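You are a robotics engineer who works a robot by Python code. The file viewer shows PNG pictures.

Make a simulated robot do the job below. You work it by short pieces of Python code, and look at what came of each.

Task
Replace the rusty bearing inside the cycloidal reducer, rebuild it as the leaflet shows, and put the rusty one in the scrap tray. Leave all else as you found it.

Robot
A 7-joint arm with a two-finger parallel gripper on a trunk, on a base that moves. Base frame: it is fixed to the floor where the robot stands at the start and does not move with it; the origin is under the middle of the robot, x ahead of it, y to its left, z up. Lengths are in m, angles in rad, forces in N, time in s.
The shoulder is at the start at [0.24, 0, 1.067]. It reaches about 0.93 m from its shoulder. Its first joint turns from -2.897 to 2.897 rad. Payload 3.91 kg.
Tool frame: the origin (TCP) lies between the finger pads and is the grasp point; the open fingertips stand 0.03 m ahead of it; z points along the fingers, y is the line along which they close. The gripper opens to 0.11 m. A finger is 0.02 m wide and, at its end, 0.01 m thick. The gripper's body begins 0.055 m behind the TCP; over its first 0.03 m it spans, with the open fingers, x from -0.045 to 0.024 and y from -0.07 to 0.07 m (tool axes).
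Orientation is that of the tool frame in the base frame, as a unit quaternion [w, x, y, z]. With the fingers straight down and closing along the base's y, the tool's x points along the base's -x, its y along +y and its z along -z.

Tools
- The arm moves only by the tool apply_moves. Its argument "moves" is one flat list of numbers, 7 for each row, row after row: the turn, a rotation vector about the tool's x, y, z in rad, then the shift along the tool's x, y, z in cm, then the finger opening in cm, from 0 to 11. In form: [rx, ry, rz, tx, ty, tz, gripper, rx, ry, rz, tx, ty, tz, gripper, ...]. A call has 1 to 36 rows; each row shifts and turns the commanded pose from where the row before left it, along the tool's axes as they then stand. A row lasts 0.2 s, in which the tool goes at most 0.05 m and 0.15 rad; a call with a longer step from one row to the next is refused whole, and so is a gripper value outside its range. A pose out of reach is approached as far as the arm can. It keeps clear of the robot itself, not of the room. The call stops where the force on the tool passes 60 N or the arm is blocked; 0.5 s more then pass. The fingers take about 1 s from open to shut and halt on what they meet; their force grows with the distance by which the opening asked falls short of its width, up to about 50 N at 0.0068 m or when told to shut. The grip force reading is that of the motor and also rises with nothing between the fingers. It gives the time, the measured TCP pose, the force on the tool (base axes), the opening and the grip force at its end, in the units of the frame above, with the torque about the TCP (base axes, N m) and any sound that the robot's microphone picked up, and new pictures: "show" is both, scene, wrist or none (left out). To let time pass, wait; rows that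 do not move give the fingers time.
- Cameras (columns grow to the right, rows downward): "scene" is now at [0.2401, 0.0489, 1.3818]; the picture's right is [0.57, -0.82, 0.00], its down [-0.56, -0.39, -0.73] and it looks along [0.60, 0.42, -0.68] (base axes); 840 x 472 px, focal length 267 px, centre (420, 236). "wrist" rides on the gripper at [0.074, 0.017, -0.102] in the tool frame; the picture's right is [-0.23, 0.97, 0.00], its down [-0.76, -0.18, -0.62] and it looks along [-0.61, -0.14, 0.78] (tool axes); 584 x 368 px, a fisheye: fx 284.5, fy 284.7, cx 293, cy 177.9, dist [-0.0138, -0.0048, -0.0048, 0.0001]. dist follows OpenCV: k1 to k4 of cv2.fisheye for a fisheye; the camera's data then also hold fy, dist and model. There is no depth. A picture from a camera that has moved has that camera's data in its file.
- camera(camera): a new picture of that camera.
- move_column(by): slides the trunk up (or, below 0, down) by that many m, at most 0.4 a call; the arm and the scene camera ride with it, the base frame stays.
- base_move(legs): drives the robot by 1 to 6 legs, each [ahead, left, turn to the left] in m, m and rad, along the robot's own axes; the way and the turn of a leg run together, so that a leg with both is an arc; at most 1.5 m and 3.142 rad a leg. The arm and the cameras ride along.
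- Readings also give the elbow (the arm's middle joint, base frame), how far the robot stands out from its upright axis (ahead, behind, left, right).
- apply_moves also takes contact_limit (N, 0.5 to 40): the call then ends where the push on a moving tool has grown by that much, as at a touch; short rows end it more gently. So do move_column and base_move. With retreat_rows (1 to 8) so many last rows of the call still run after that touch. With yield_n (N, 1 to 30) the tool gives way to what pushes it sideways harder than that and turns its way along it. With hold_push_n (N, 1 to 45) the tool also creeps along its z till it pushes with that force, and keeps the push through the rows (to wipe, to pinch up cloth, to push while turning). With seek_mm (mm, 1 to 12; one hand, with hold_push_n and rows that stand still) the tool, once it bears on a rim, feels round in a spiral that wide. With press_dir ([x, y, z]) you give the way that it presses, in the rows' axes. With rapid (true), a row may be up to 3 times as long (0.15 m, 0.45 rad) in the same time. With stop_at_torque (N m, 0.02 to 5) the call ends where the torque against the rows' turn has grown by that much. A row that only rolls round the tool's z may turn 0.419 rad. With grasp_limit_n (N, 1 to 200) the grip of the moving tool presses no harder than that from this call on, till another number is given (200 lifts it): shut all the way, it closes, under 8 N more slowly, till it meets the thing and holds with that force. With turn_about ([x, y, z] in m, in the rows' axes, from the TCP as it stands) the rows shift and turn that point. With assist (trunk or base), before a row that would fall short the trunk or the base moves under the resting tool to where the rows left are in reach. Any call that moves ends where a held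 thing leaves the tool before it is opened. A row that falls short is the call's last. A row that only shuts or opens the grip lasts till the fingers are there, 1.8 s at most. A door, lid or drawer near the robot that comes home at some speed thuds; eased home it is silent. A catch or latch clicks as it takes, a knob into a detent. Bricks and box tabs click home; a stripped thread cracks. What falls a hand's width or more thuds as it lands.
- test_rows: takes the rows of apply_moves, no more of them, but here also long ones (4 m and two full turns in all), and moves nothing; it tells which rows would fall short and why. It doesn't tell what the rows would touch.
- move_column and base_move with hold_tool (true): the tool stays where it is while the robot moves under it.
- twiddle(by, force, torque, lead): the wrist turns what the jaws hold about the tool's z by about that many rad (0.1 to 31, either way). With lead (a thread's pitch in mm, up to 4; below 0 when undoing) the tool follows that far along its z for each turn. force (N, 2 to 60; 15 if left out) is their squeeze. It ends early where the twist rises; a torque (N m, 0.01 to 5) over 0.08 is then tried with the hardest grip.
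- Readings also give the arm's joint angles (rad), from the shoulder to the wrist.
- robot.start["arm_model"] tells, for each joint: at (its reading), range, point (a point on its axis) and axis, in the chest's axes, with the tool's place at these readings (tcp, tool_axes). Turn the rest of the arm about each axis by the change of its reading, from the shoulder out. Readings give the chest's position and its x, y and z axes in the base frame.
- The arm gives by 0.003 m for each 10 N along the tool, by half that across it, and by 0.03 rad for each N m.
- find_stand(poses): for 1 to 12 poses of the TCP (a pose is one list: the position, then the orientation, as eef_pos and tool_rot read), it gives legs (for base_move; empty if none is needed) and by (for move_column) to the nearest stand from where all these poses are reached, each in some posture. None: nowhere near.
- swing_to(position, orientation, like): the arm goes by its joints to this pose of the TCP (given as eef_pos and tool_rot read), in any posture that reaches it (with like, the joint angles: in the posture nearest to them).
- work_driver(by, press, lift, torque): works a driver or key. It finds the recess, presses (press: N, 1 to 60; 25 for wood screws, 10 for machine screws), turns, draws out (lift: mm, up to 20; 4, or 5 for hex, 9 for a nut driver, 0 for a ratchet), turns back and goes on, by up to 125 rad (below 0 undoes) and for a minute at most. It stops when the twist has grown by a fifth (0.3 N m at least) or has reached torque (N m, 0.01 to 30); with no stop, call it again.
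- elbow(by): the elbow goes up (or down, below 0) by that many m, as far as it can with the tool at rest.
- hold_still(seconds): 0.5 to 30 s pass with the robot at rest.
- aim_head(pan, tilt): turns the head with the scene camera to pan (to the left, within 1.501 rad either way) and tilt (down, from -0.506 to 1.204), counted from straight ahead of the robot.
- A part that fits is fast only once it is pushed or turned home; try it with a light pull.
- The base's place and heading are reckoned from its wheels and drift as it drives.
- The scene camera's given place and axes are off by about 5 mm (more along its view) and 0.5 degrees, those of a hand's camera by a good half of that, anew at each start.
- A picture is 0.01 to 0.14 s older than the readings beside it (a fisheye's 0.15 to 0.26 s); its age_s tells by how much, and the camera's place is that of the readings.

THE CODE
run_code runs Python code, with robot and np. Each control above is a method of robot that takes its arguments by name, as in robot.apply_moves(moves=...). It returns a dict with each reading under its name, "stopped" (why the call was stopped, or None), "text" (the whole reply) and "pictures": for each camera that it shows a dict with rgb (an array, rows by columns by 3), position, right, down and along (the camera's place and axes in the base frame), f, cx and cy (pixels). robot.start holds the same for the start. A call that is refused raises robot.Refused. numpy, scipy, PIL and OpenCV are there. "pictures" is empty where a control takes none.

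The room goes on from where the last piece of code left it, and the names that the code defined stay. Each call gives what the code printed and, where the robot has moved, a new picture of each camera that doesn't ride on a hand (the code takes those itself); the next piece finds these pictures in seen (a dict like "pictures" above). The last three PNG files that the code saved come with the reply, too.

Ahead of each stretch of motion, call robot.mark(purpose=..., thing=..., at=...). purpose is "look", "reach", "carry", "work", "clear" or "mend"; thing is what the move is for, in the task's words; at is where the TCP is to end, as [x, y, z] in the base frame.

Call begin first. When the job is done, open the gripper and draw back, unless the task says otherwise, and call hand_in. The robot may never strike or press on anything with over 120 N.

Request:
begin()

```text
The code runs in /workdir/runs/start0.
clock: 0.0
eef_pos: [0.63, -0.1488, 0.9911]
tool_rot: [0.0, 0.0, 1.0, 0.0]
ft_force: [0.1, -0.3, 0.0]
moment: [-0.05, -0.02, 0.01]
finger_gap: 0.11
grip_force: 0.0
joint angles: [1.365, 1.587, -1.229, 2.044, -1.396, 1.866, -2.433]
elbow: [0.347, -0.3464, 1.0875]
trunk travel left (down, up): [-0.582, 0.1]
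robot x, y, heading: [0.0038, 0.0024, 0.004]
stands out: [0.68, 0.34, 0.34, 0.414]
chest position: [0.14, 0.0005, 1.067]
chest axes: [[1.0, 0.0, 0.0], [0.0, 1.0, 0.0], [0.0, 0.0, 1.0]]
head pan, tilt: [0.609, 0.752]
at 0 s; pictures: scene
```

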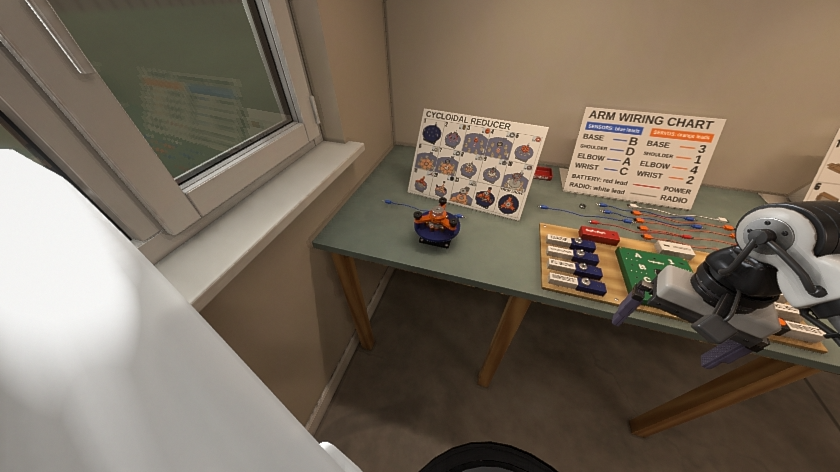

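```python
import numpy as np, cv2
from PIL import Image
print(robot.start.keys())
for k,v in robot.start.items():
    if k not in('pictures','text'): print(k,v)
p=robot.start['pictures']['scene']
print({k:v for k,v in p.items() if k!='rgb'})
def crop(p,box,s=4,name='c.png'):
    rgb=p['rgb'] if isinstance(p,dict) else p
    im=Image.fromarray(rgb).crop(box); im=im.resize((im.width*s,im.height*s),Image.LANCZOS); im.save(name); return im
crop(p,(370,90,590,270),6,'a.png')
w=robot.camera(camera='wrist')
print(w.keys()); print(w['text'])
Image.fromarray(w['pictures']['wrist']['rgb']).resize((1168,736),Image.LANCZOS).save('w.png')
```

```text
dict_keys(['stopped', 'text', 'clock', 'eef_pos', 'tool_rot', 'ft_force', 'moment', 'finger_gap', 'grip_force', 'joint angles', 'elbow', 'trunk travel left (down, up)', 'robot x, y, heading', 'stands out', 'chest position', 'chest axes', 'head pan, tilt', 'pictures', 'arm_model'])
stopped None
clock 0.0
eef_pos [0.63, -0.1488, 0.9911]
tool_rot [0.0, 0.0, 1.0, 0.0]
ft_force [0.1, -0.3, 0.0]
moment [-0.05, -0.02, 0.01]
finger_gap 0.11
grip_force 0.0
joint angles [1.365, 1.587, -1.229, 2.044, -1.396, 1.866, -2.433]
elbow [0.347, -0.3464, 1.0875]
trunk travel left (down, up) [-0.582, 0.1]
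robot x, y, heading [0.0038, 0.0024, 0.004]
stands out [0.68, 0.34, 0.34, 0.414]
chest position [0.14, 0.0005, 1.067]
chest axes [[1.0, 0.0, 0.0], [0.0, 1.0, 0.0], [0.0, 0.0, 1.0]]
head pan, tilt [0.609, 0.752]
arm_model {'at': [1.36432, 1.58563, -1.22958, 2.04378, -1.39661, 1.86611, -2.43369], 'range': [[-2.86234, 2.86234], [-1.15192, 2.16421], [-2.56563, 2.56563], [0.03491, 2.56563], [-2.86234, 2.86234], [-2.00713, 2.00713], [-3.00197, 3.00197]], 'point': [[0.1, 0.0, 0.1], [0.1, 0.0, 0.0], [0.1221, -0.1057, 0.0016], [0.2063, -0.3453, 0.0172], [0.3113, -0.3012, 0.0566], [0.4892, -0.1489, 0.1278], [0.4892, -0.1489, 0.0578]], 'axis': [[0.0, 0.0, -1.0], [-0.9788, -0.205, 0.0], [0.205, -0.9787, 0.0149], [-0.3305, -0.0549, 0.9422], [0.7267, 0.6222, 0.2911], [-0.6504, 0.7596, 0.0001], [0.0, 0.0001, -1.0]], 'slides': [False, False, False, False, False, False, False], 'tcp': [0.4892, -0.1489, -0.0772], 'tool_axes': [[-1.0, -0.0001, 0.0], [-0.0001, 1.0, 0.0001], [0.0, 0.0001, -1.0]]}
{'position': array([0.2401, 0.0489, 1.3818]), 'right': array([ 0.5722, -0.8201,  0.    ]), 'down': array([-0.5602, -0.3909, -0.7304]), 'along': array([ 0.599 ,  0.4179, -0.6831]), 'f': 266.7, 'cx': 420.0, 'cy': 236.0, 'age_s': 0.021}
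dict_keys(['stopped', 'text', 'taken', 'pictures'])
taken
at 0 s; pictures: a.png, w.png
```

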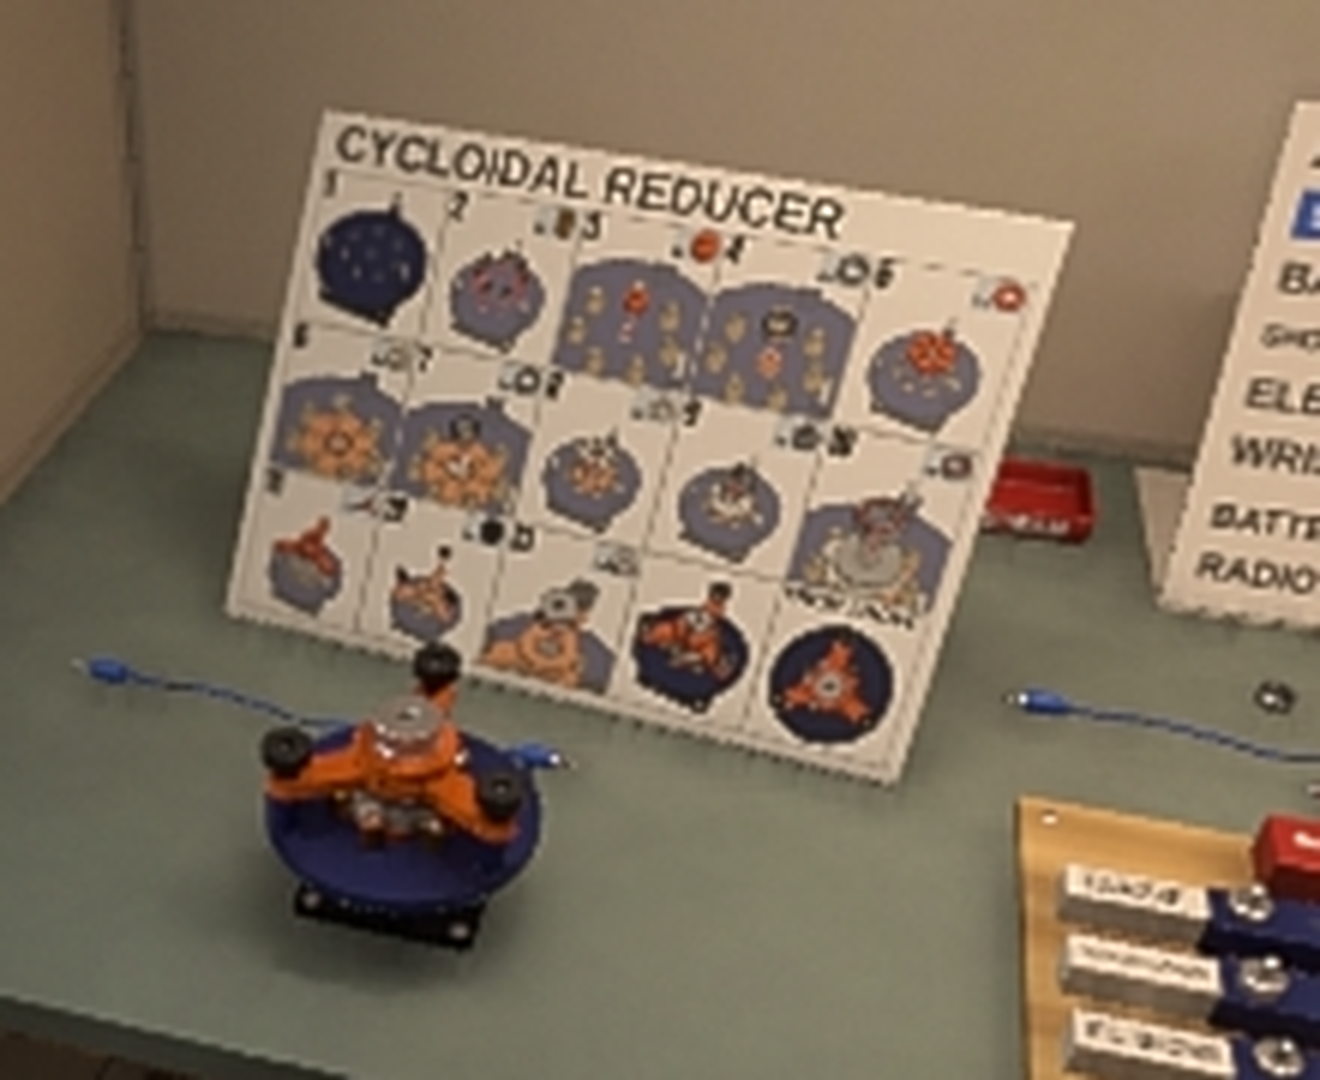

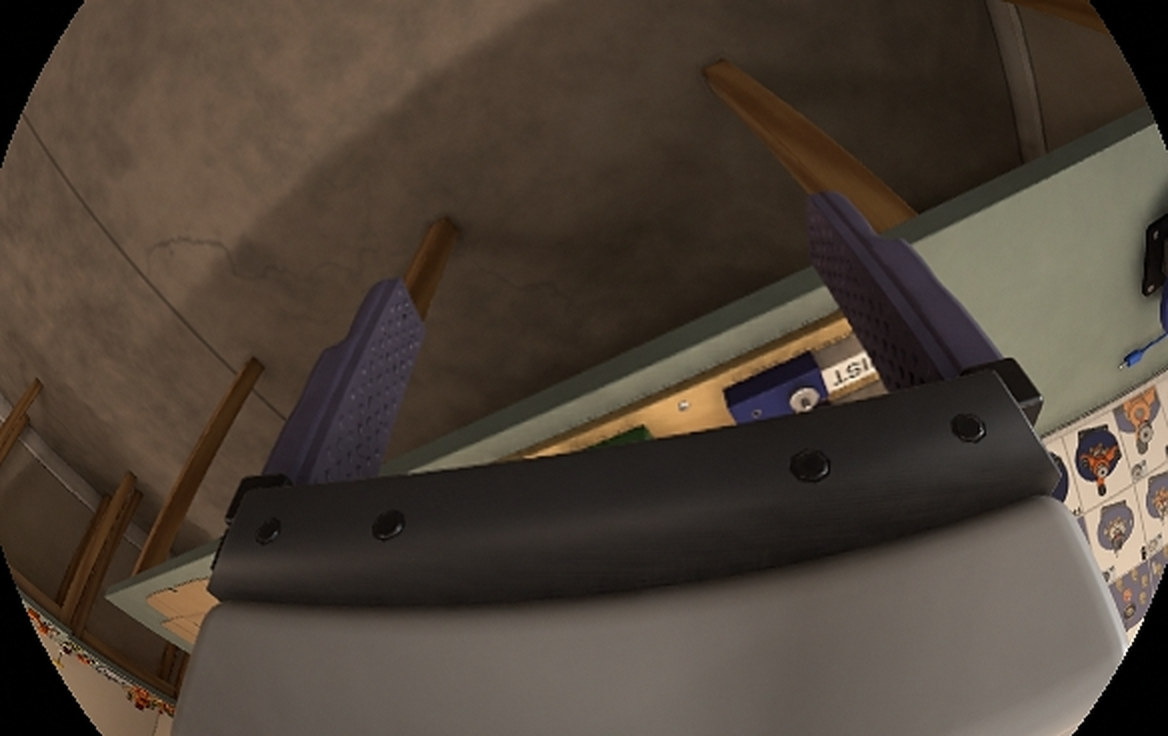

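```python
S0=p
crop(p,(520,90,840,380),4,'a.png')
robot.mark(purpose='look',thing='bench and spare bearing',at=[0.63,-0.149,0.991])
r=robot.aim_head(pan=-0.45,tilt=0.65)
S1=r['pictures']['scene']
crop(S1,(0,0,840,472),2,'b.png')
print(r['text'])
```

```text
clock: 1.7
eef_pos: [0.6299, -0.1488, 0.9912]
tool_rot: [0.0, 0.0, 1.0, 0.0]
ft_force: [-0.2, 0.6, 1.0]
moment: [-0.04, 0.01, -0.02]
finger_gap: 0.11
grip_force: 0.1
joint angles: [1.365, 1.587, -1.229, 2.044, -1.396, 1.866, -2.433]
elbow: [0.347, -0.3464, 1.0875]
trunk travel left (down, up): [-0.582, 0.1]
robot x, y, heading: [0.0038, 0.0024, 0.004]
stands out: [0.68, 0.34, 0.34, 0.414]
chest position: [0.14, 0.0005, 1.067]
chest axes: [[1.0, 0.0, 0.0], [0.0, 1.0, 0.0], [0.0, 0.0, 1.0]]
head pan, tilt: [-0.449, 0.651]
at 2 s; pictures: scene, a.png, b.png
```

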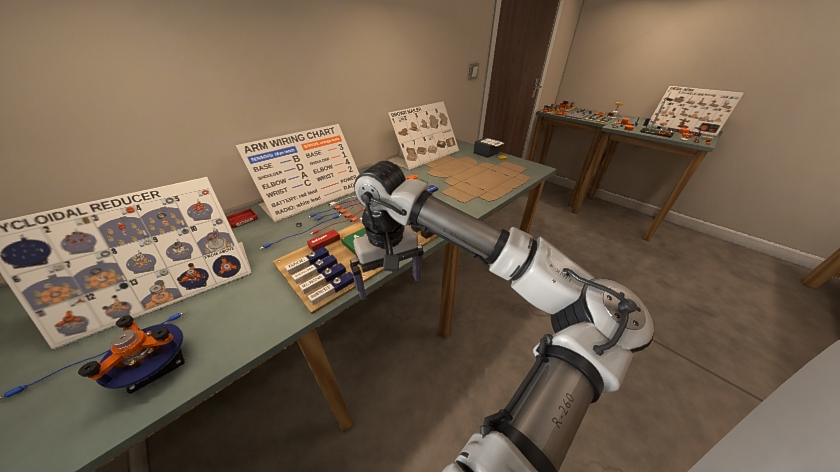

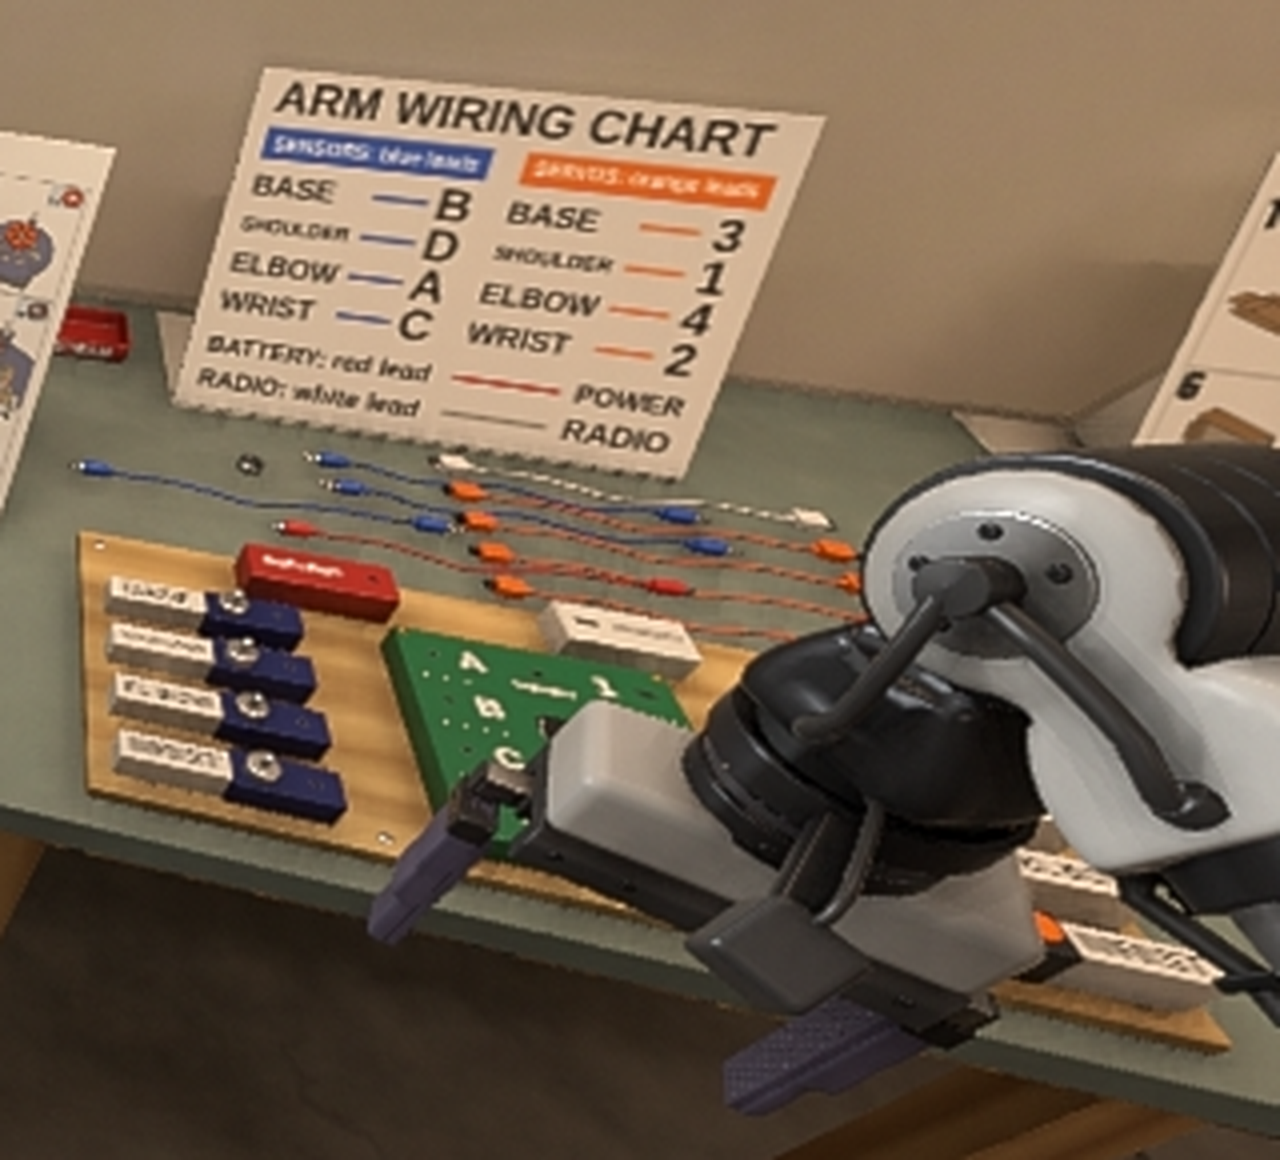

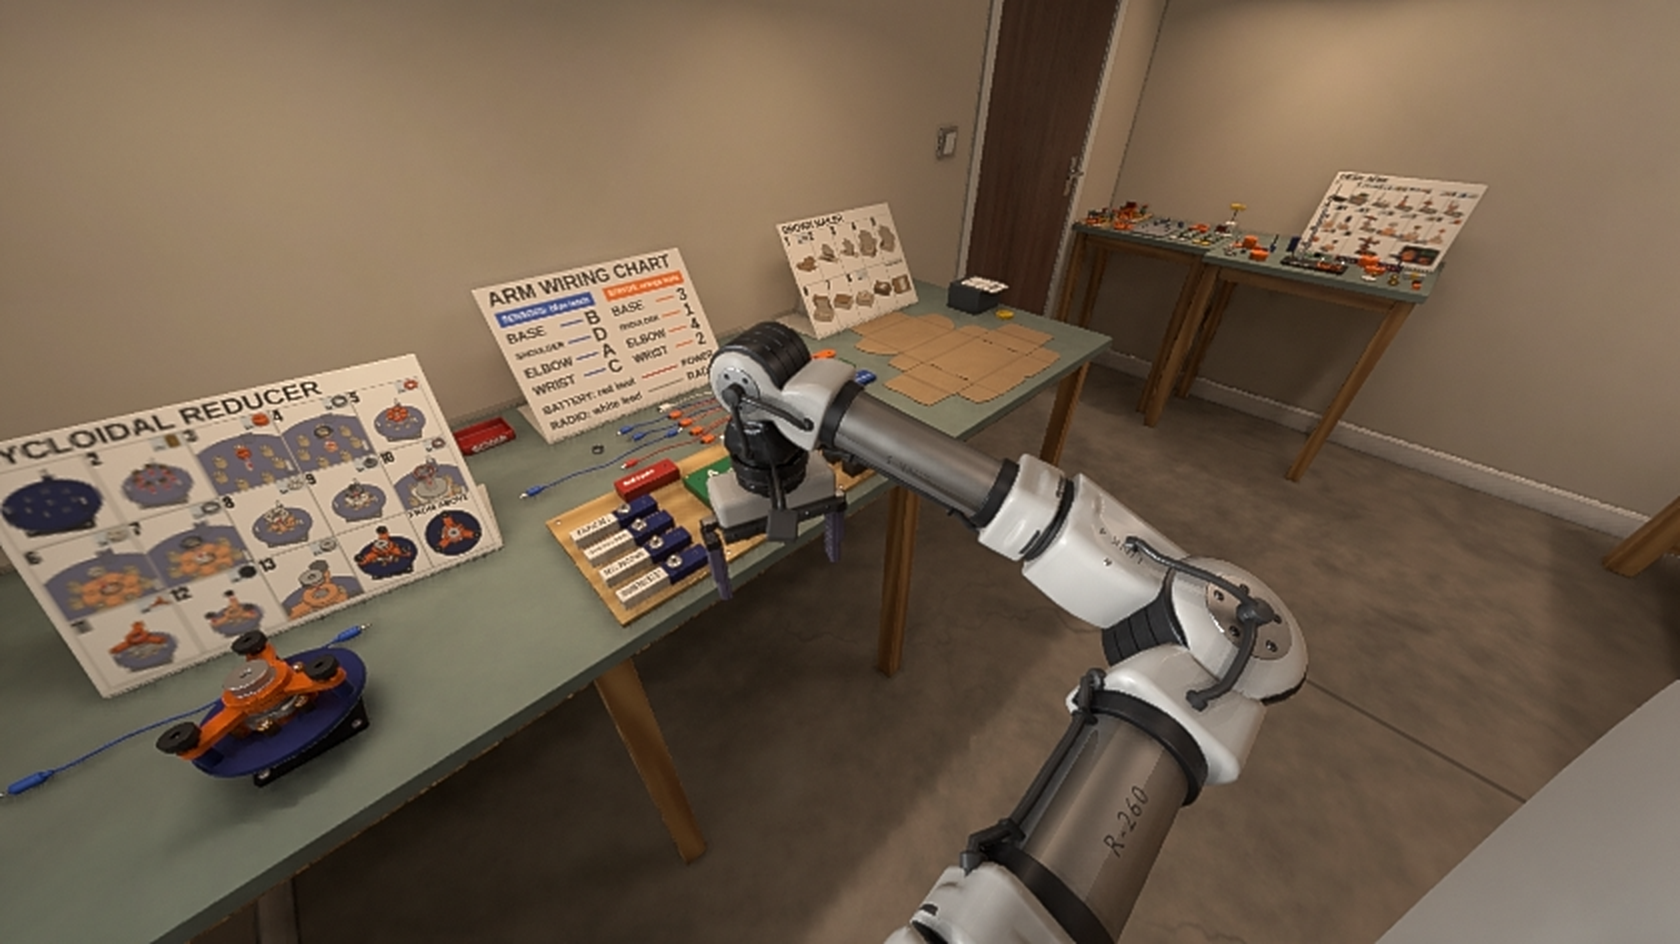

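```python
from scipy.spatial.transform import Rotation as Rot
def ray(p,u,v):
    if 'dist' in p and p.get('dist') is not None:
        K=np.array([[p['f'],0,p['cx']],[0,p.get('fy',p['f']),p['cy']],[0,0,1.]])
        x=(u-p['cx'])/p['f']; y=(v-p['cy'])/p.get('fy',p['f'])
        td=np.hypot(x,y); k=p['dist']; t=td
        for _ in range(20):
            t=td/(1+k[0]*t**2+k[1]*t**4+k[2]*t**6+k[3]*t**8)
        s=np.sin(t)/max(td,1e-9)
        d=p['right']*x*s+p['down']*y*s+p['along']*np.cos(t)
    else:
        d=p['right']*(u-p['cx'])/p['f']+p['down']*(v-p['cy'])/p['f']+p['along']
    return np.array(p['position']),d/np.linalg.norm(d)
def proj(p,X):
    X=np.atleast_2d(np.array(X,float))-p['position']
    x,y,z=X@p['right'],X@p['down'],X@p['along']
    if 'dist' in p and p.get('dist') is not None:
        r=np.hypot(x,y); t=np.arctan2(r,z); k=p['dist']
        td=t*(1+k[0]*t**2+k[1]*t**4+k[2]*t**6+k[3]*t**8)
        s=td/np.maximum(r,1e-12)
        return np.c_[p['cx']+p['f']*x*s,p['cy']+p.get('fy',p['f'])*y*s]
    return np.c_[p['cx']+p['f']*x/z,p['cy']+p['f']*y/z]
def onz(p,u,v,z):
    o,d=ray(p,u,v); return o+d*(z-o[2])/d[2]
def tri(obs):
    A=np.zeros((3,3));b=np.zeros(3)
    for p,u,v in obs:
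        o,d=ray(p,u,v); M=np.eye(3)-np.outer(d,d); A+=M;b+=M@o
    X=np.linalg.solve(A,b)
    return X,[np.round(proj(p,X)[0]-[u,v],1) for p,u,v in obs]
np.set_printoptions(precision=4,suppress=True,linewidth=160)
print({k:v for k,v in S1.items() if k!='rgb'})
W0=w['pictures']['wrist'];print({k:v for k,v in W0.items() if k!='rgb'})
print(tri([(S0,370+408/6,90+712/6),(S1,247/2,674/2)]))
print(tri([(S0,370+1050/6,90+818/6),(S1,558/2,522/2)]))
print(tri([(S0,520+385/4,90+838/4),(W0,684/2,406/2)]))
print(tri([(S0,520+263/4,90+765/4),(W0,806/2,401/2),(S1,674/2,561/2)]))
for z in (0.75,0.8,0.85):
    print(z)
    for n,(u,v) in dict(red=(435,240),spare=(582,206),tray=(540,175),cornerL=(313,243),edgeR=(640,322),backL=(394,145),leafL=(408,192),leafR=(519,220)).items():
        print(n,onz(S0,u,v,z))
```

```text
{'position': array([ 0.2507, -0.0388,  1.3907]), 'right': array([-0.4337, -0.9011,  0.    ]), 'down': array([-0.5457,  0.2627, -0.7957]), 'along': array([ 0.717 , -0.3451, -0.6057]), 'f': 266.7, 'cx': 420.0, 'cy': 236.0, 'age_s': 0.028}
{'position': array([ 0.5558, -0.1323,  1.0935]), 'right': array([ 0.2261,  0.9741, -0.0006]), 'down': array([ 0.7622, -0.1766,  0.6227]), 'along': array([ 0.6065, -0.1413, -0.7824]), 'f': 284.5, 'cx': 293.0, 'cy': 177.9, 'fy': 284.7, 'dist': array([-0.0138, -0.0048, -0.0048,  0.0001]), 'model': 'fisheye', 'age_s': 0.166}
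(array([0.7663, 0.3538, 0.9204]), [array([-0. ,  0.2]), array([-0.2, -0.3])])
(array([0.9844, 0.089 , 0.8321]), [array([ 0.1, -0.2]), array([0.1, 0.2])])
(array([ 0.8044, -0.1279,  0.8384]), [array([ 0.2, -0.6]), array([-0.3, -1.1])])
(array([ 0.8012, -0.054 ,  0.8567]), [array([ 0.2, -0.5]), array([-0.2, -1.1]), array([ 0. , -0.1])])
0.75
red [0.807 0.382 0.75 ]
spare [1.3015 0.0108 0.75  ]
tray [1.4455 0.2182 0.75  ]
cornerL [0.5592 0.7116 0.75  ]
edgeR [ 0.8525 -0.2156  0.75  ]
backL [1.3094 0.9681 0.75  ]
leafL [0.9877 0.6321 0.75  ]
leafR [1.0752 0.1842 0.75  ]
0.8
red [0.7622 0.3556 0.8   ]
spare [1.2175 0.0138 0.8   ]
tray [1.3502 0.2048 0.8   ]
cornerL [0.534  0.6592 0.8   ]
edgeR [ 0.804  -0.1947  0.8   ]
backL [1.2248 0.8953 0.8   ]
leafL [0.9285 0.5859 0.8   ]
leafR [1.0091 0.1735 0.8   ]
0.85
red [0.7173 0.3293 0.85  ]
spare [1.1335 0.0168 0.85  ]
tray [1.2548 0.1914 0.85  ]
cornerL [0.5087 0.6067 0.85  ]
edgeR [ 0.7555 -0.1738  0.85  ]
backL [1.1402 0.8226 0.85  ]
leafL [0.8693 0.5398 0.85  ]
leafR [0.943  0.1628 0.85  ]
at 2 s; pictures: none, as the robot has not moved
```

```python
ZT=0.822
a=onz(S0,313,243,ZT);b=onz(S0,840,369,ZT); c=onz(S1,150/2,943/2,ZT); d=onz(S1,1112/2,338/2,ZT)
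print(a,b,c,d)
t=(a-b)/np.linalg.norm(a-b); n=np.array([t[1],-t[0],0]); print(n,np.degrees(np.arctan2(n[1],n[0])))
def nt(X): return np.array([X@n,X@t,X[2]])
for nme,X in dict(a=a,b=b,c=c,d=d,leg1=onz(S0,485,385,0),leg1b=onz(S1,346,429,0),leg2=onz(S0,636,432,0),leg2b=onz(S1,445,336,0),leg0=onz(S0,368,349,0),wall=onz(S0,330,410,0),wall2=onz(S0,380,303,0),
   red=np.array([0.7663,0.3538,0.92]),spare=onz(S0,582,206,ZT),trayFR=onz(S0,551,180,ZT),trayBR=onz(S0,551,168,ZT+.015),trayFR1=onz(S1,257.5,219,ZT),leafL=onz(S0,408,192,ZT),leafR=onz(S0,519,220,ZT),
   board=onz(S0,540,223,ZT+.005),board2=onz(S0,542,288,ZT+.005),back=onz(S0,394,145,ZT),plug=onz(S0,385,201,ZT),plug2=onz(S0,465,217,ZT),chartL=onz(S0,563,191,ZT),base=onz(S0,490,442,0.25)).items(): print(nme,nt(X))
print(tri([(S0,370+1073/6,90+224/6),(S1,415/2,354/2)]),nt(tri([(S0,370+1073/6,90+224/6),(S1,415/2,354/2)])[0]))
print(tri([(S0,370+897/6,90+783/6),(S1,502/2,546/2)]))
print(tri([(S0,370+226/6,90+612/6),(S1,104/2,697/2)]))
print(tri([(S0,520+250/4,90+464/4),(S1,598/2,449/2)]))
```

```text
[0.5229 0.6361 0.822 ] [ 0.8926 -0.5222  0.822 ] [0.5968 0.4187 0.822 ] [ 1.1377 -1.2589  0.822 ]
[0.9527 0.3041 0.    ] 17.70178163407838
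a [0.6915 0.447  0.822 ]
b [ 0.6915 -0.7689  0.822 ]
c [0.6958 0.2174 0.822 ]
d [ 0.7011 -1.5452  0.822 ]
leg1 [ 0.7568 -0.1907  0.    ]
leg1b [ 0.7572 -0.165   0.    ]
leg2 [ 0.762  -0.8263  0.    ]
leg2b [ 0.7635 -0.819   0.    ]
leg0 [0.7497 0.4144 0.    ]
wall [0.4488 0.458  0.    ]
wall2 [1.024  0.4655 0.    ]
red [0.8376 0.104  0.92  ]
spare [ 1.1293 -0.3446  0.822 ]
trayFR [ 1.2792 -0.2492  0.822 ]
trayBR [ 1.3503 -0.2476  0.837 ]
trayFR1 [ 1.2772 -0.247   0.822 ]
leafL [1.0317 0.2644 0.822 ]
leafR [ 0.985  -0.1372  0.822 ]
board [ 0.9827 -0.2012  0.827 ]
board2 [ 0.7179 -0.2014  0.827 ]
back [1.3939 0.4613 0.822 ]
plug [0.9533 0.3242 0.822 ]
plug2 [0.948 0.035 0.822]
chartL [ 1.2099 -0.2885  0.822 ]
base [ 0.4898 -0.1996  0.25  ]
(array([1.1279, 0.1945, 1.072 ]), [array([ 0. , -0.1]), array([0. , 0.1])]) [ 1.1336 -0.1576  1.072 ]
(array([0.9545, 0.1627, 0.8404]), [array([ 0., -0.]), array([0. , 0.1])])
(array([0.8939, 0.5599, 0.8307]), [array([ 0.1, -0.4]), array([0.3, 0.6])])
(array([1.1876, 0.0135, 0.819 ]), [array([ 0. , -0.1]), array([0.1, 0.1])])
at 2 s; pictures: none, as the robot has not moved
```

```python
def W(nn,tt,z): return nn*n+tt*t+np.array([0,0,z])
goal=W(0.33,-0.24,0)[:2]-np.array([0.0038,0.0024]); th=np.arctan2(n[1],n[0])-0.004
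c_,s_=np.cos(-0.004),np.sin(-0.004); goal=np.array([[c_,-s_],[s_,c_]])@goal
V=np.array([[np.sin(th),-(1-np.cos(th))],[1-np.cos(th),np.sin(th)]])/th
leg=np.linalg.solve(V,goal); print(leg,th)
robot.mark(purpose='reach',thing='cycloidal reducer',at=W(0.96,-0.39,0.991).tolist())
r=robot.base_move(legs=[[float(leg[0]),float(leg[1]),float(th)]])
print(r['text'])
S2=r['pictures']['scene']
r=robot.aim_head(pan=0.5,tilt=0.72)
S3=r['pictures']['scene']
print(r['text'])
crop(S3,(0,0,840,472),2,'b.png')
```

```text
[ 0.3599 -0.1896] 0.3049543729837298
clock: 4.3
eef_pos: [1.0207, -0.0763, 0.9905]
tool_rot: [-0.001, -0.153, 0.988, 0.0]
ft_force: [-0.1, 0.7, 0.4]
moment: [0.0, 0.0, 0.03]
finger_gap: 0.11
grip_force: 0.0
joint angles: [1.365, 1.587, -1.229, 2.044, -1.396, 1.866, -2.433]
elbow: [0.8114, -0.35, 1.0834]
trunk travel left (down, up): [-0.582, 0.1]
robot x, y, heading: [0.371, -0.1268, 0.306]
stands out: [0.68, 0.34, 0.34, 0.414]
chest position: [0.511, -0.0828, 1.0671]
chest axes: [[0.953, 0.3029, 0.0005], [-0.3029, 0.953, -0.0001], [-0.0005, -0.0001, 1.0]]
head pan, tilt: [-0.449, 0.651]
clock: 6.0
eef_pos: [1.0217, -0.0763, 0.9905]
tool_rot: [-0.001, -0.153, 0.988, 0.0]
ft_force: [0.0, -0.5, -0.5]
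moment: [0.0, 0.04, 0.01]
finger_gap: 0.11
grip_force: 0.1
joint angles: [1.365, 1.587, -1.229, 2.044, -1.396, 1.866, -2.433]
elbow: [0.8129, -0.3499, 1.0849]
trunk travel left (down, up): [-0.582, 0.1]
robot x, y, heading: [0.3793, -0.1268, 0.309]
stands out: [0.68, 0.34, 0.34, 0.414]
chest position: [0.51, -0.0823, 1.0673]
chest axes: [[0.953, 0.303, 0.0], [-0.303, 0.953, 0.0], [0.0, 0.0, 1.0]]
head pan, tilt: [0.499, 0.719]
at 6 s; pictures: scene, b.png
```

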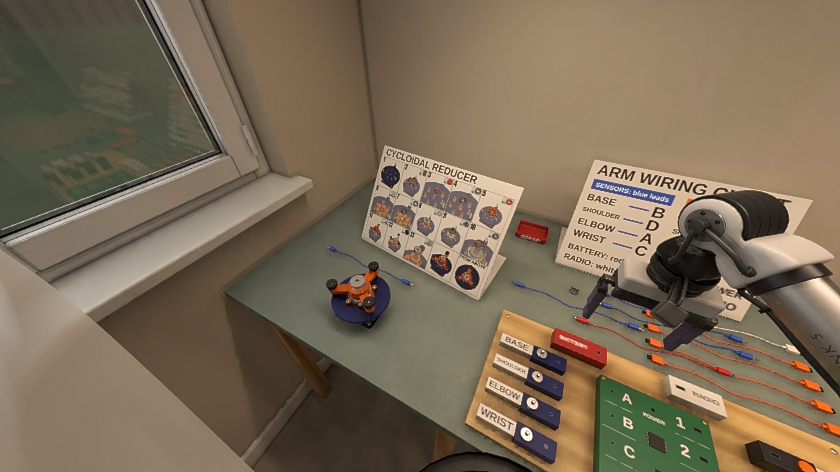

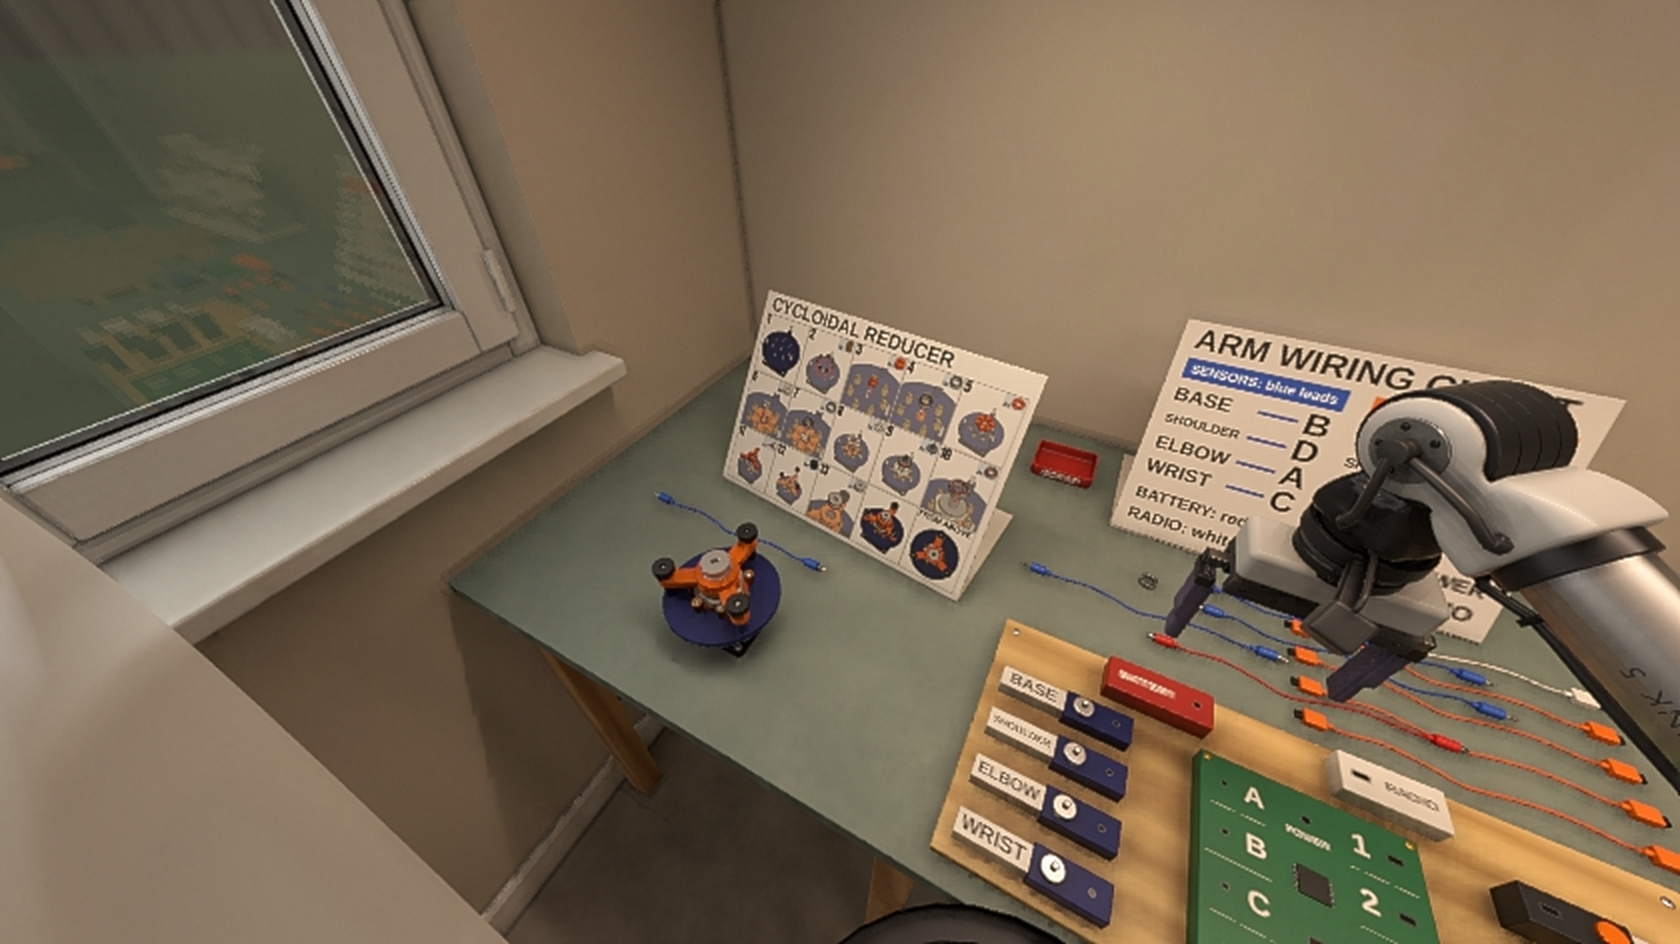

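```python
def snap(cam='wrist',k=1):
    ps=[robot.camera(camera=cam)['pictures'][cam] for _ in range(k)]
    q=dict(ps[-1]); q['rgb']=np.clip(np.mean([x['rgb'].astype(float) for x in ps],0)+.5,0,255).astype(np.uint8); return q
S3=snap('scene',6)
crop(S3,(355,140,535,305),7,'a.png')
crop(S3,(315,250,405,335),12,'b.png')
W1=snap('wrist',3)
crop(W1,(0,0,584,368),2,'w.png')
print({k:v for k,v in S3.items() if k!='rgb'})
```

```text
{'position': array([ 0.5992, -0.0113,  1.3846]), 'right': array([ 0.7222, -0.6917,  0.    ]), 'down': array([-0.4556, -0.4757, -0.7524]), 'along': array([ 0.5204,  0.5434, -0.6587]), 'f': 266.7, 'cx': 420.0, 'cy': 236.0, 'age_s': 0.047}
at 6 s; pictures: a.png, b.png, w.png
```

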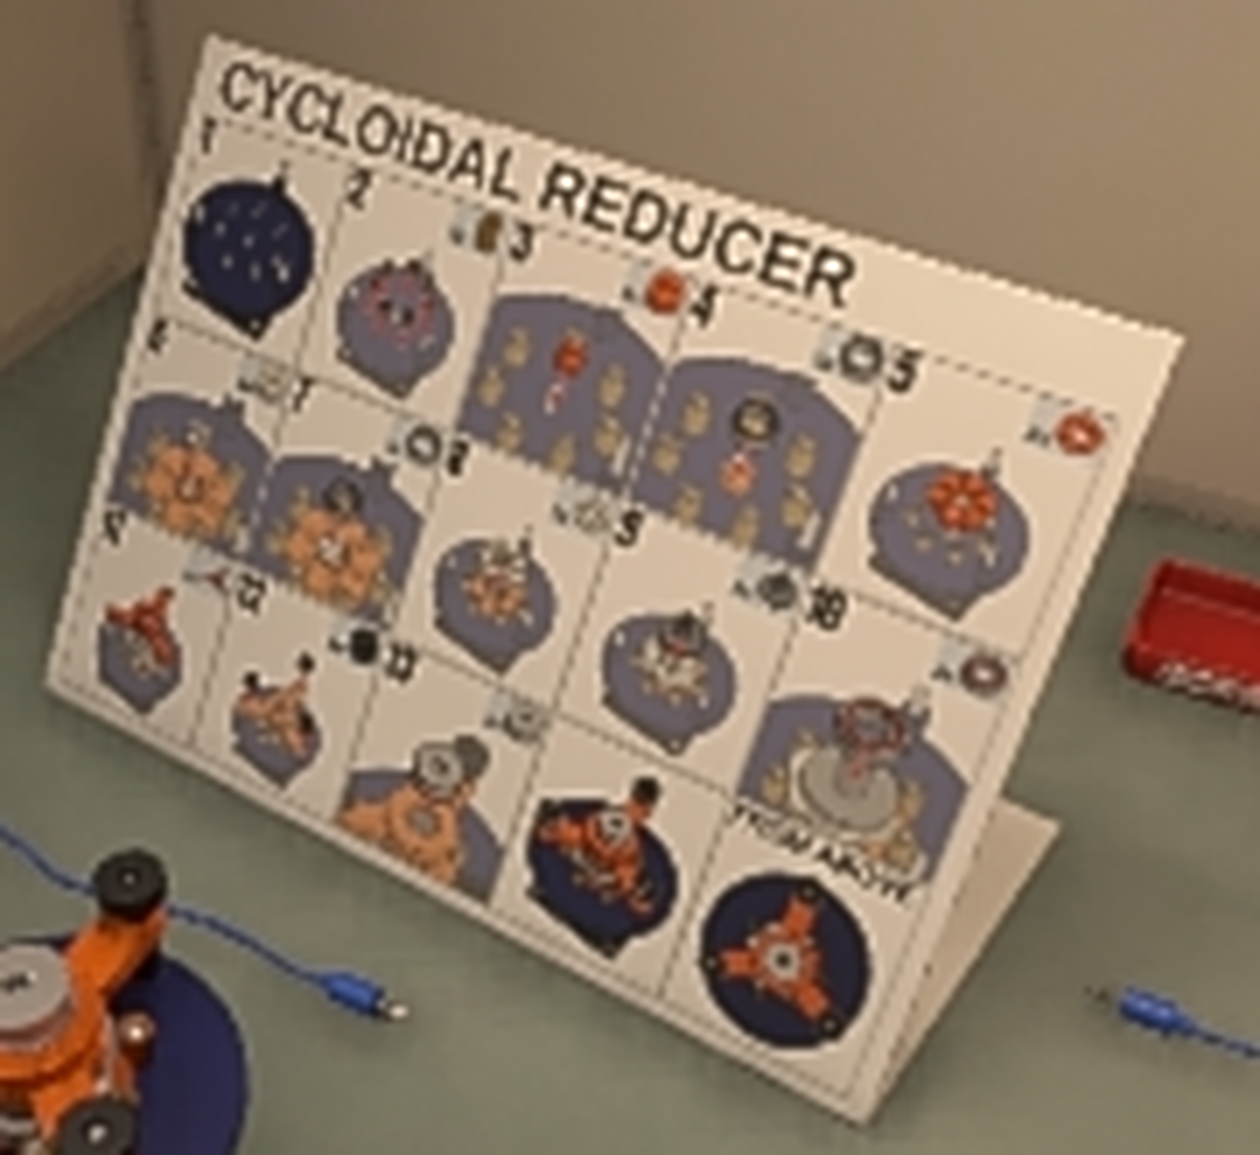

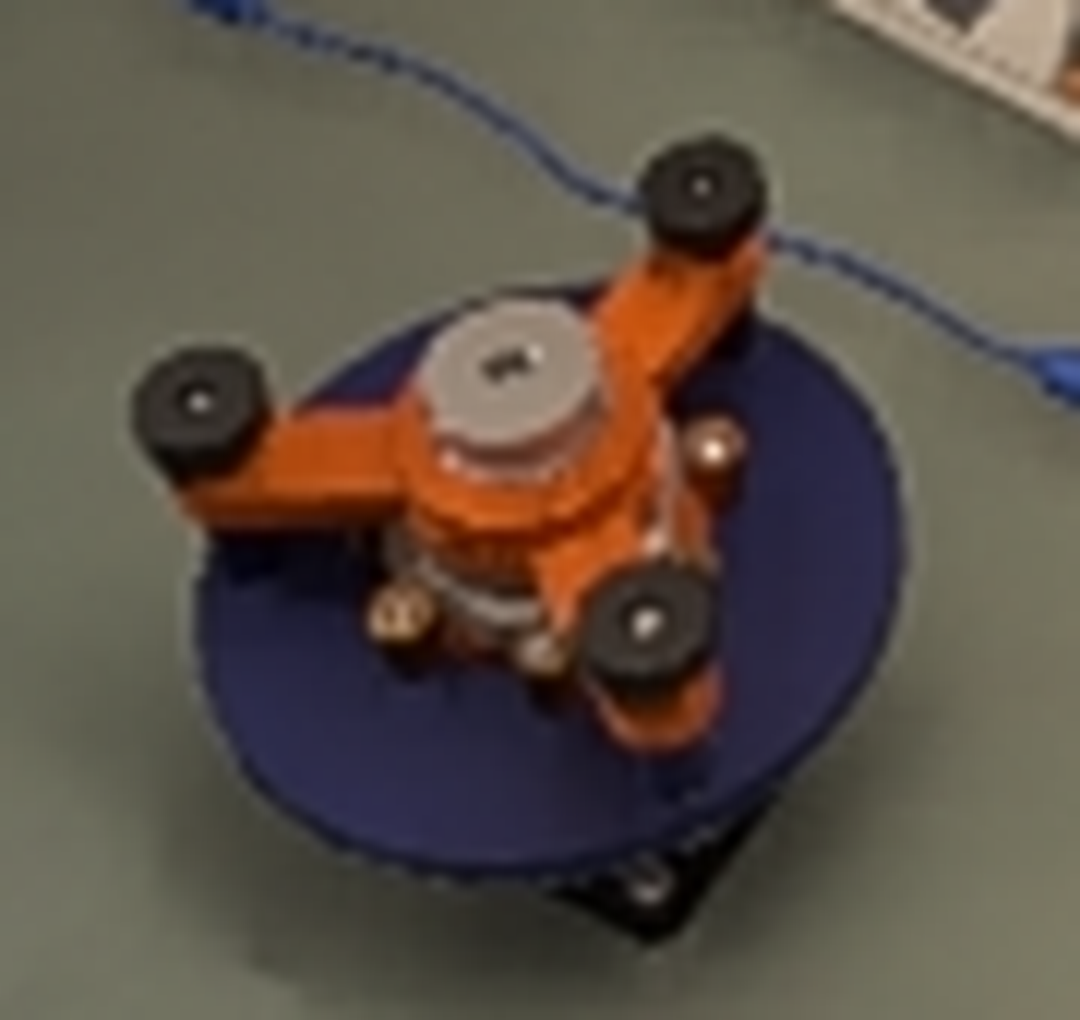

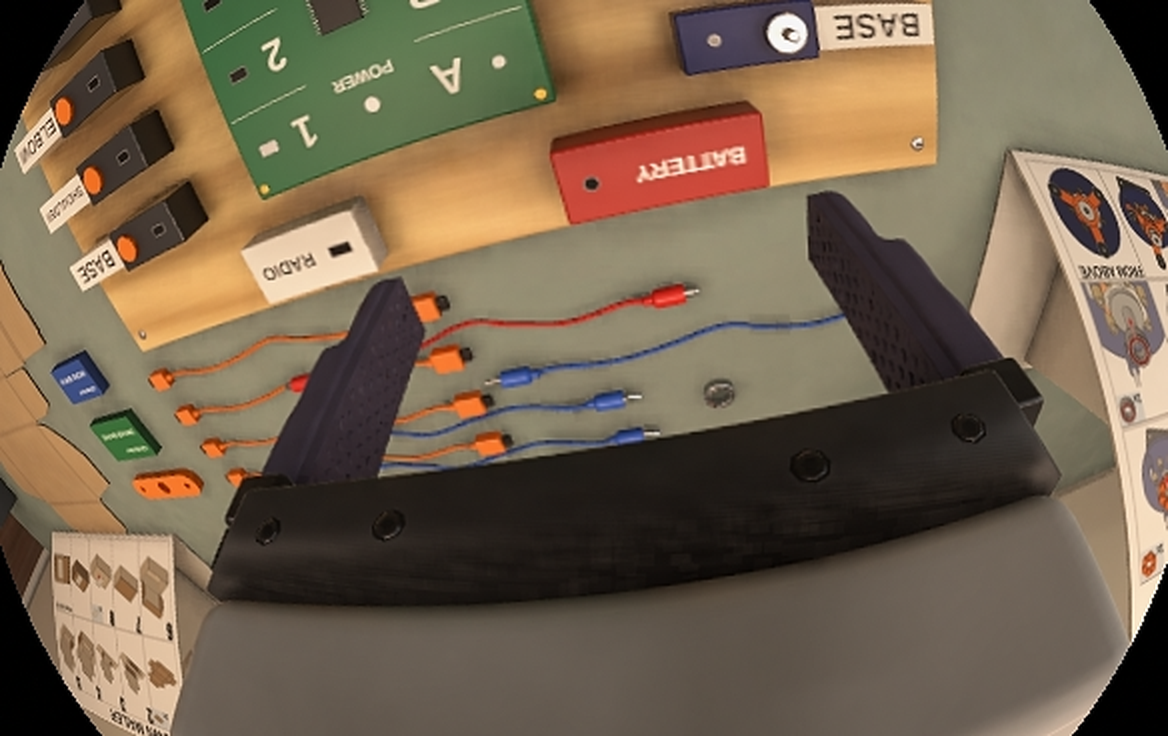

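```python
from scipy.spatial.transform import Slerp
Z=np.array([0,0,1.])
def q2R(q): return Rot.from_quat([q[1],q[2],q[3],q[0]]).as_matrix()
def R2q(R):
    q=Rot.from_matrix(R).as_quat(); return [float(q[3]),float(q[0]),float(q[1]),float(q[2])]
def Rdown(yaw,tilt=0):
    # yaw (deg) from bench normal n: direction the camera looks (tool -x); tilt leans the fingers toward that direction
    a=np.radians(yaw); f=np.cos(a)*n+np.sin(a)*t; l=np.cross(Z,f); b=np.radians(tilt)
    z=-Z*np.cos(b)+f*np.sin(b); return np.c_[np.cross(l,z),l,z]
ST={'p':np.array(r['eef_pos']),'R':q2R(r['tool_rot']),'g':11.0}
LOG=[]
def yawof(R):
    l=R[:,1]; return np.degrees(np.arctan2(-l@n,l@t))
def rep(r,tag=''):
    global last
    last=r; LOG.append((tag,{k:v for k,v in r.items() if k!='pictures'}))
    p=np.array(r['eef_pos']); R=q2R(r['tool_rot'])
    print(tag,'t=%.1f'%r['clock'],'ntz',nt(p),'yaw %.1f'%yawof(R),'z-axis',nt(R[:,2])[:2],'F',nt(np.array(r['ft_force'])).round(1),'M',nt(np.array(r['moment'])).round(2),'gap',r['finger_gap'],'grip',r['grip_force'],'| stop:',r['stopped'])
    print('    q',r['joint angles'],'elbow',nt(np.array(r['elbow'])),'chest z',r['chest position'][2])
    known=('clock','eef_pos','tool_rot','ft_force','moment','finger_gap','grip_force','joint angles','elbow','trunk','robot x','stands out','chest','head pan')
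    for ln in r['text'].split('\n'):
        if not ln.startswith(known): print('    >>',ln)
    return r
def sync(r=None):
    r=r or last; ST['p']=np.array(r['eef_pos']); ST['R']=q2R(r['tool_rot'])
def mkrows(wps,step=0.035,rstep=0.13,start=None):
    p,R,g=start or (ST['p'],ST['R'],ST['g']); rows=[]
    for wp in wps:
        p1=np.array(wp[0],float); R1=wp[1] if wp[1] is not None else R; g1=wp[2] if len(wp)>2 and wp[2] is not None else g
        st=wp[3] if len(wp)>3 else step
        rv=Rot.from_matrix(R.T@R1).as_rotvec()
        k=max(1,int(np.ceil(max(np.linalg.norm(p1-p)/st,np.linalg.norm(rv)/rstep)-1e-6)))
        dR=Rot.from_rotvec(rv/k).as_matrix(); dp=(p1-p)/k
        for i in range(k):
            rows.append([*(rv/k),*(R.T@dp*100),g1]); R=R@dR
        p,R,g=p1,R1,g1
    return rows,(p,R,g)
def flat(rows): return [float(x) for rw in rows for x in rw]
def go(wps,step=0.035,rstep=0.13,tag='',still=0,**kw):
    rows,end=mkrows(wps,step,rstep); rows+=[[0]*6+[end[2]]]*still
    assert len(rows)<=36,len(rows)
    r=robot.apply_moves(moves=flat(rows),**kw); rep(r,tag)
    ST['p'],ST['R'],ST['g']=end
    print('    err mm',(nt(np.array(r['eef_pos'])-end[0])*1000).round(1),'rot err',(Rot.from_matrix(end[1].T@q2R(r['tool_rot'])).as_rotvec()).round(4))
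    if r['stopped']: sync(r)
    return r
def test(wps,step=0.05,rstep=0.15):
    rows,end=mkrows(wps,step*0.99,rstep*0.99); print(len(rows),robot.test_rows(moves=flat(rows))['text'])
for nm,(u,v) in dict(knob=(508,368),nutA=(198,400),nutB=(703,185),nutC=(646,622)).items():
    u0,v0=dict(knob=(408,712),nutA=(284,745),nutB=(436,660),nutC=(500,787))[nm]
    X,e=tri([(S3,315+u/12,250+v/12),(S0,370+u0/6,90+v0/6)]);print(nm,nt(X),e)
wps=[(W(0.955,-0.2,1.04),Rdown(0,15)),(W(0.975,0.02,1.06),Rdown(-5,38))]
test(wps)
```

```text
knob [0.8281 0.1028 0.93  ] [array([0.3, 0.6]), array([-0.3, -0.4])]
nutA [0.8013 0.1549 0.9188] [array([0.3, 0.7]), array([-0.3, -0.5])]
nutB [0.8875 0.1037 0.9199] [array([0.4, 0.9]), array([-0.4, -0.7])]
nutC [0.801  0.053  0.9192] [array([0.4, 1. ]), array([-0.5, -0.6])]
9 every row is in reach
at 6 s; pictures: scene
```

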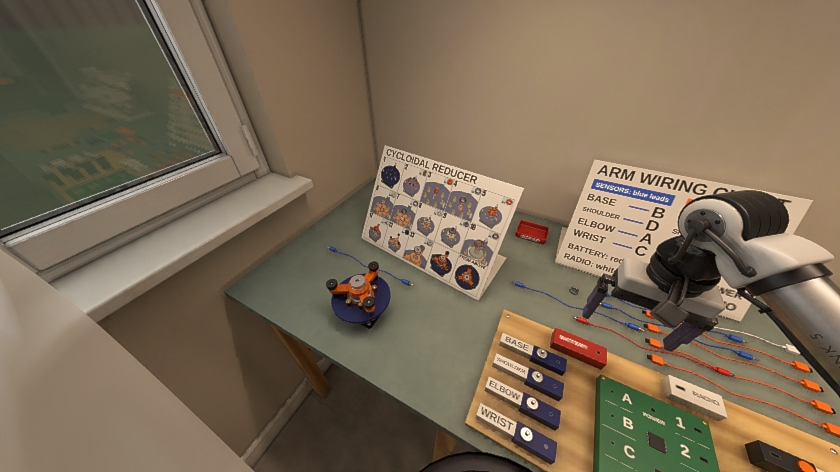

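```python
robot.mark(purpose='look',thing='leaflet',at=wps[-1][0].tolist())
r=go(wps,tag='leaflet')
L1=snap('wrist',5)
Image.fromarray(L1['rgb'][::-1,::-1]).resize((1752,1104),Image.LANCZOS).save('w.png')
```

```text
leaflet t=9.0 ntz [0.9742 0.0183 1.0599] yaw -4.8 z-axis [ 0.6143 -0.0529] F [ 0.5 -0.3  0.2] M [0.01 0.02 0.  ] gap 0.11 grip 0.1 | stop: None
    q [0.396, 1.963, -1.344, 2.096, -1.766, 1.721, -1.36] elbow [ 0.8786 -0.3282  1.2119] chest z 1.0663
    >> joints allow a turn about the tool's z of: [4.363, -1.571]
    err mm [-0.8 -1.7 -0.1] rot err [-0.0008 -0.0012 -0.0028]
at 9 s; pictures: scene, w.png
```

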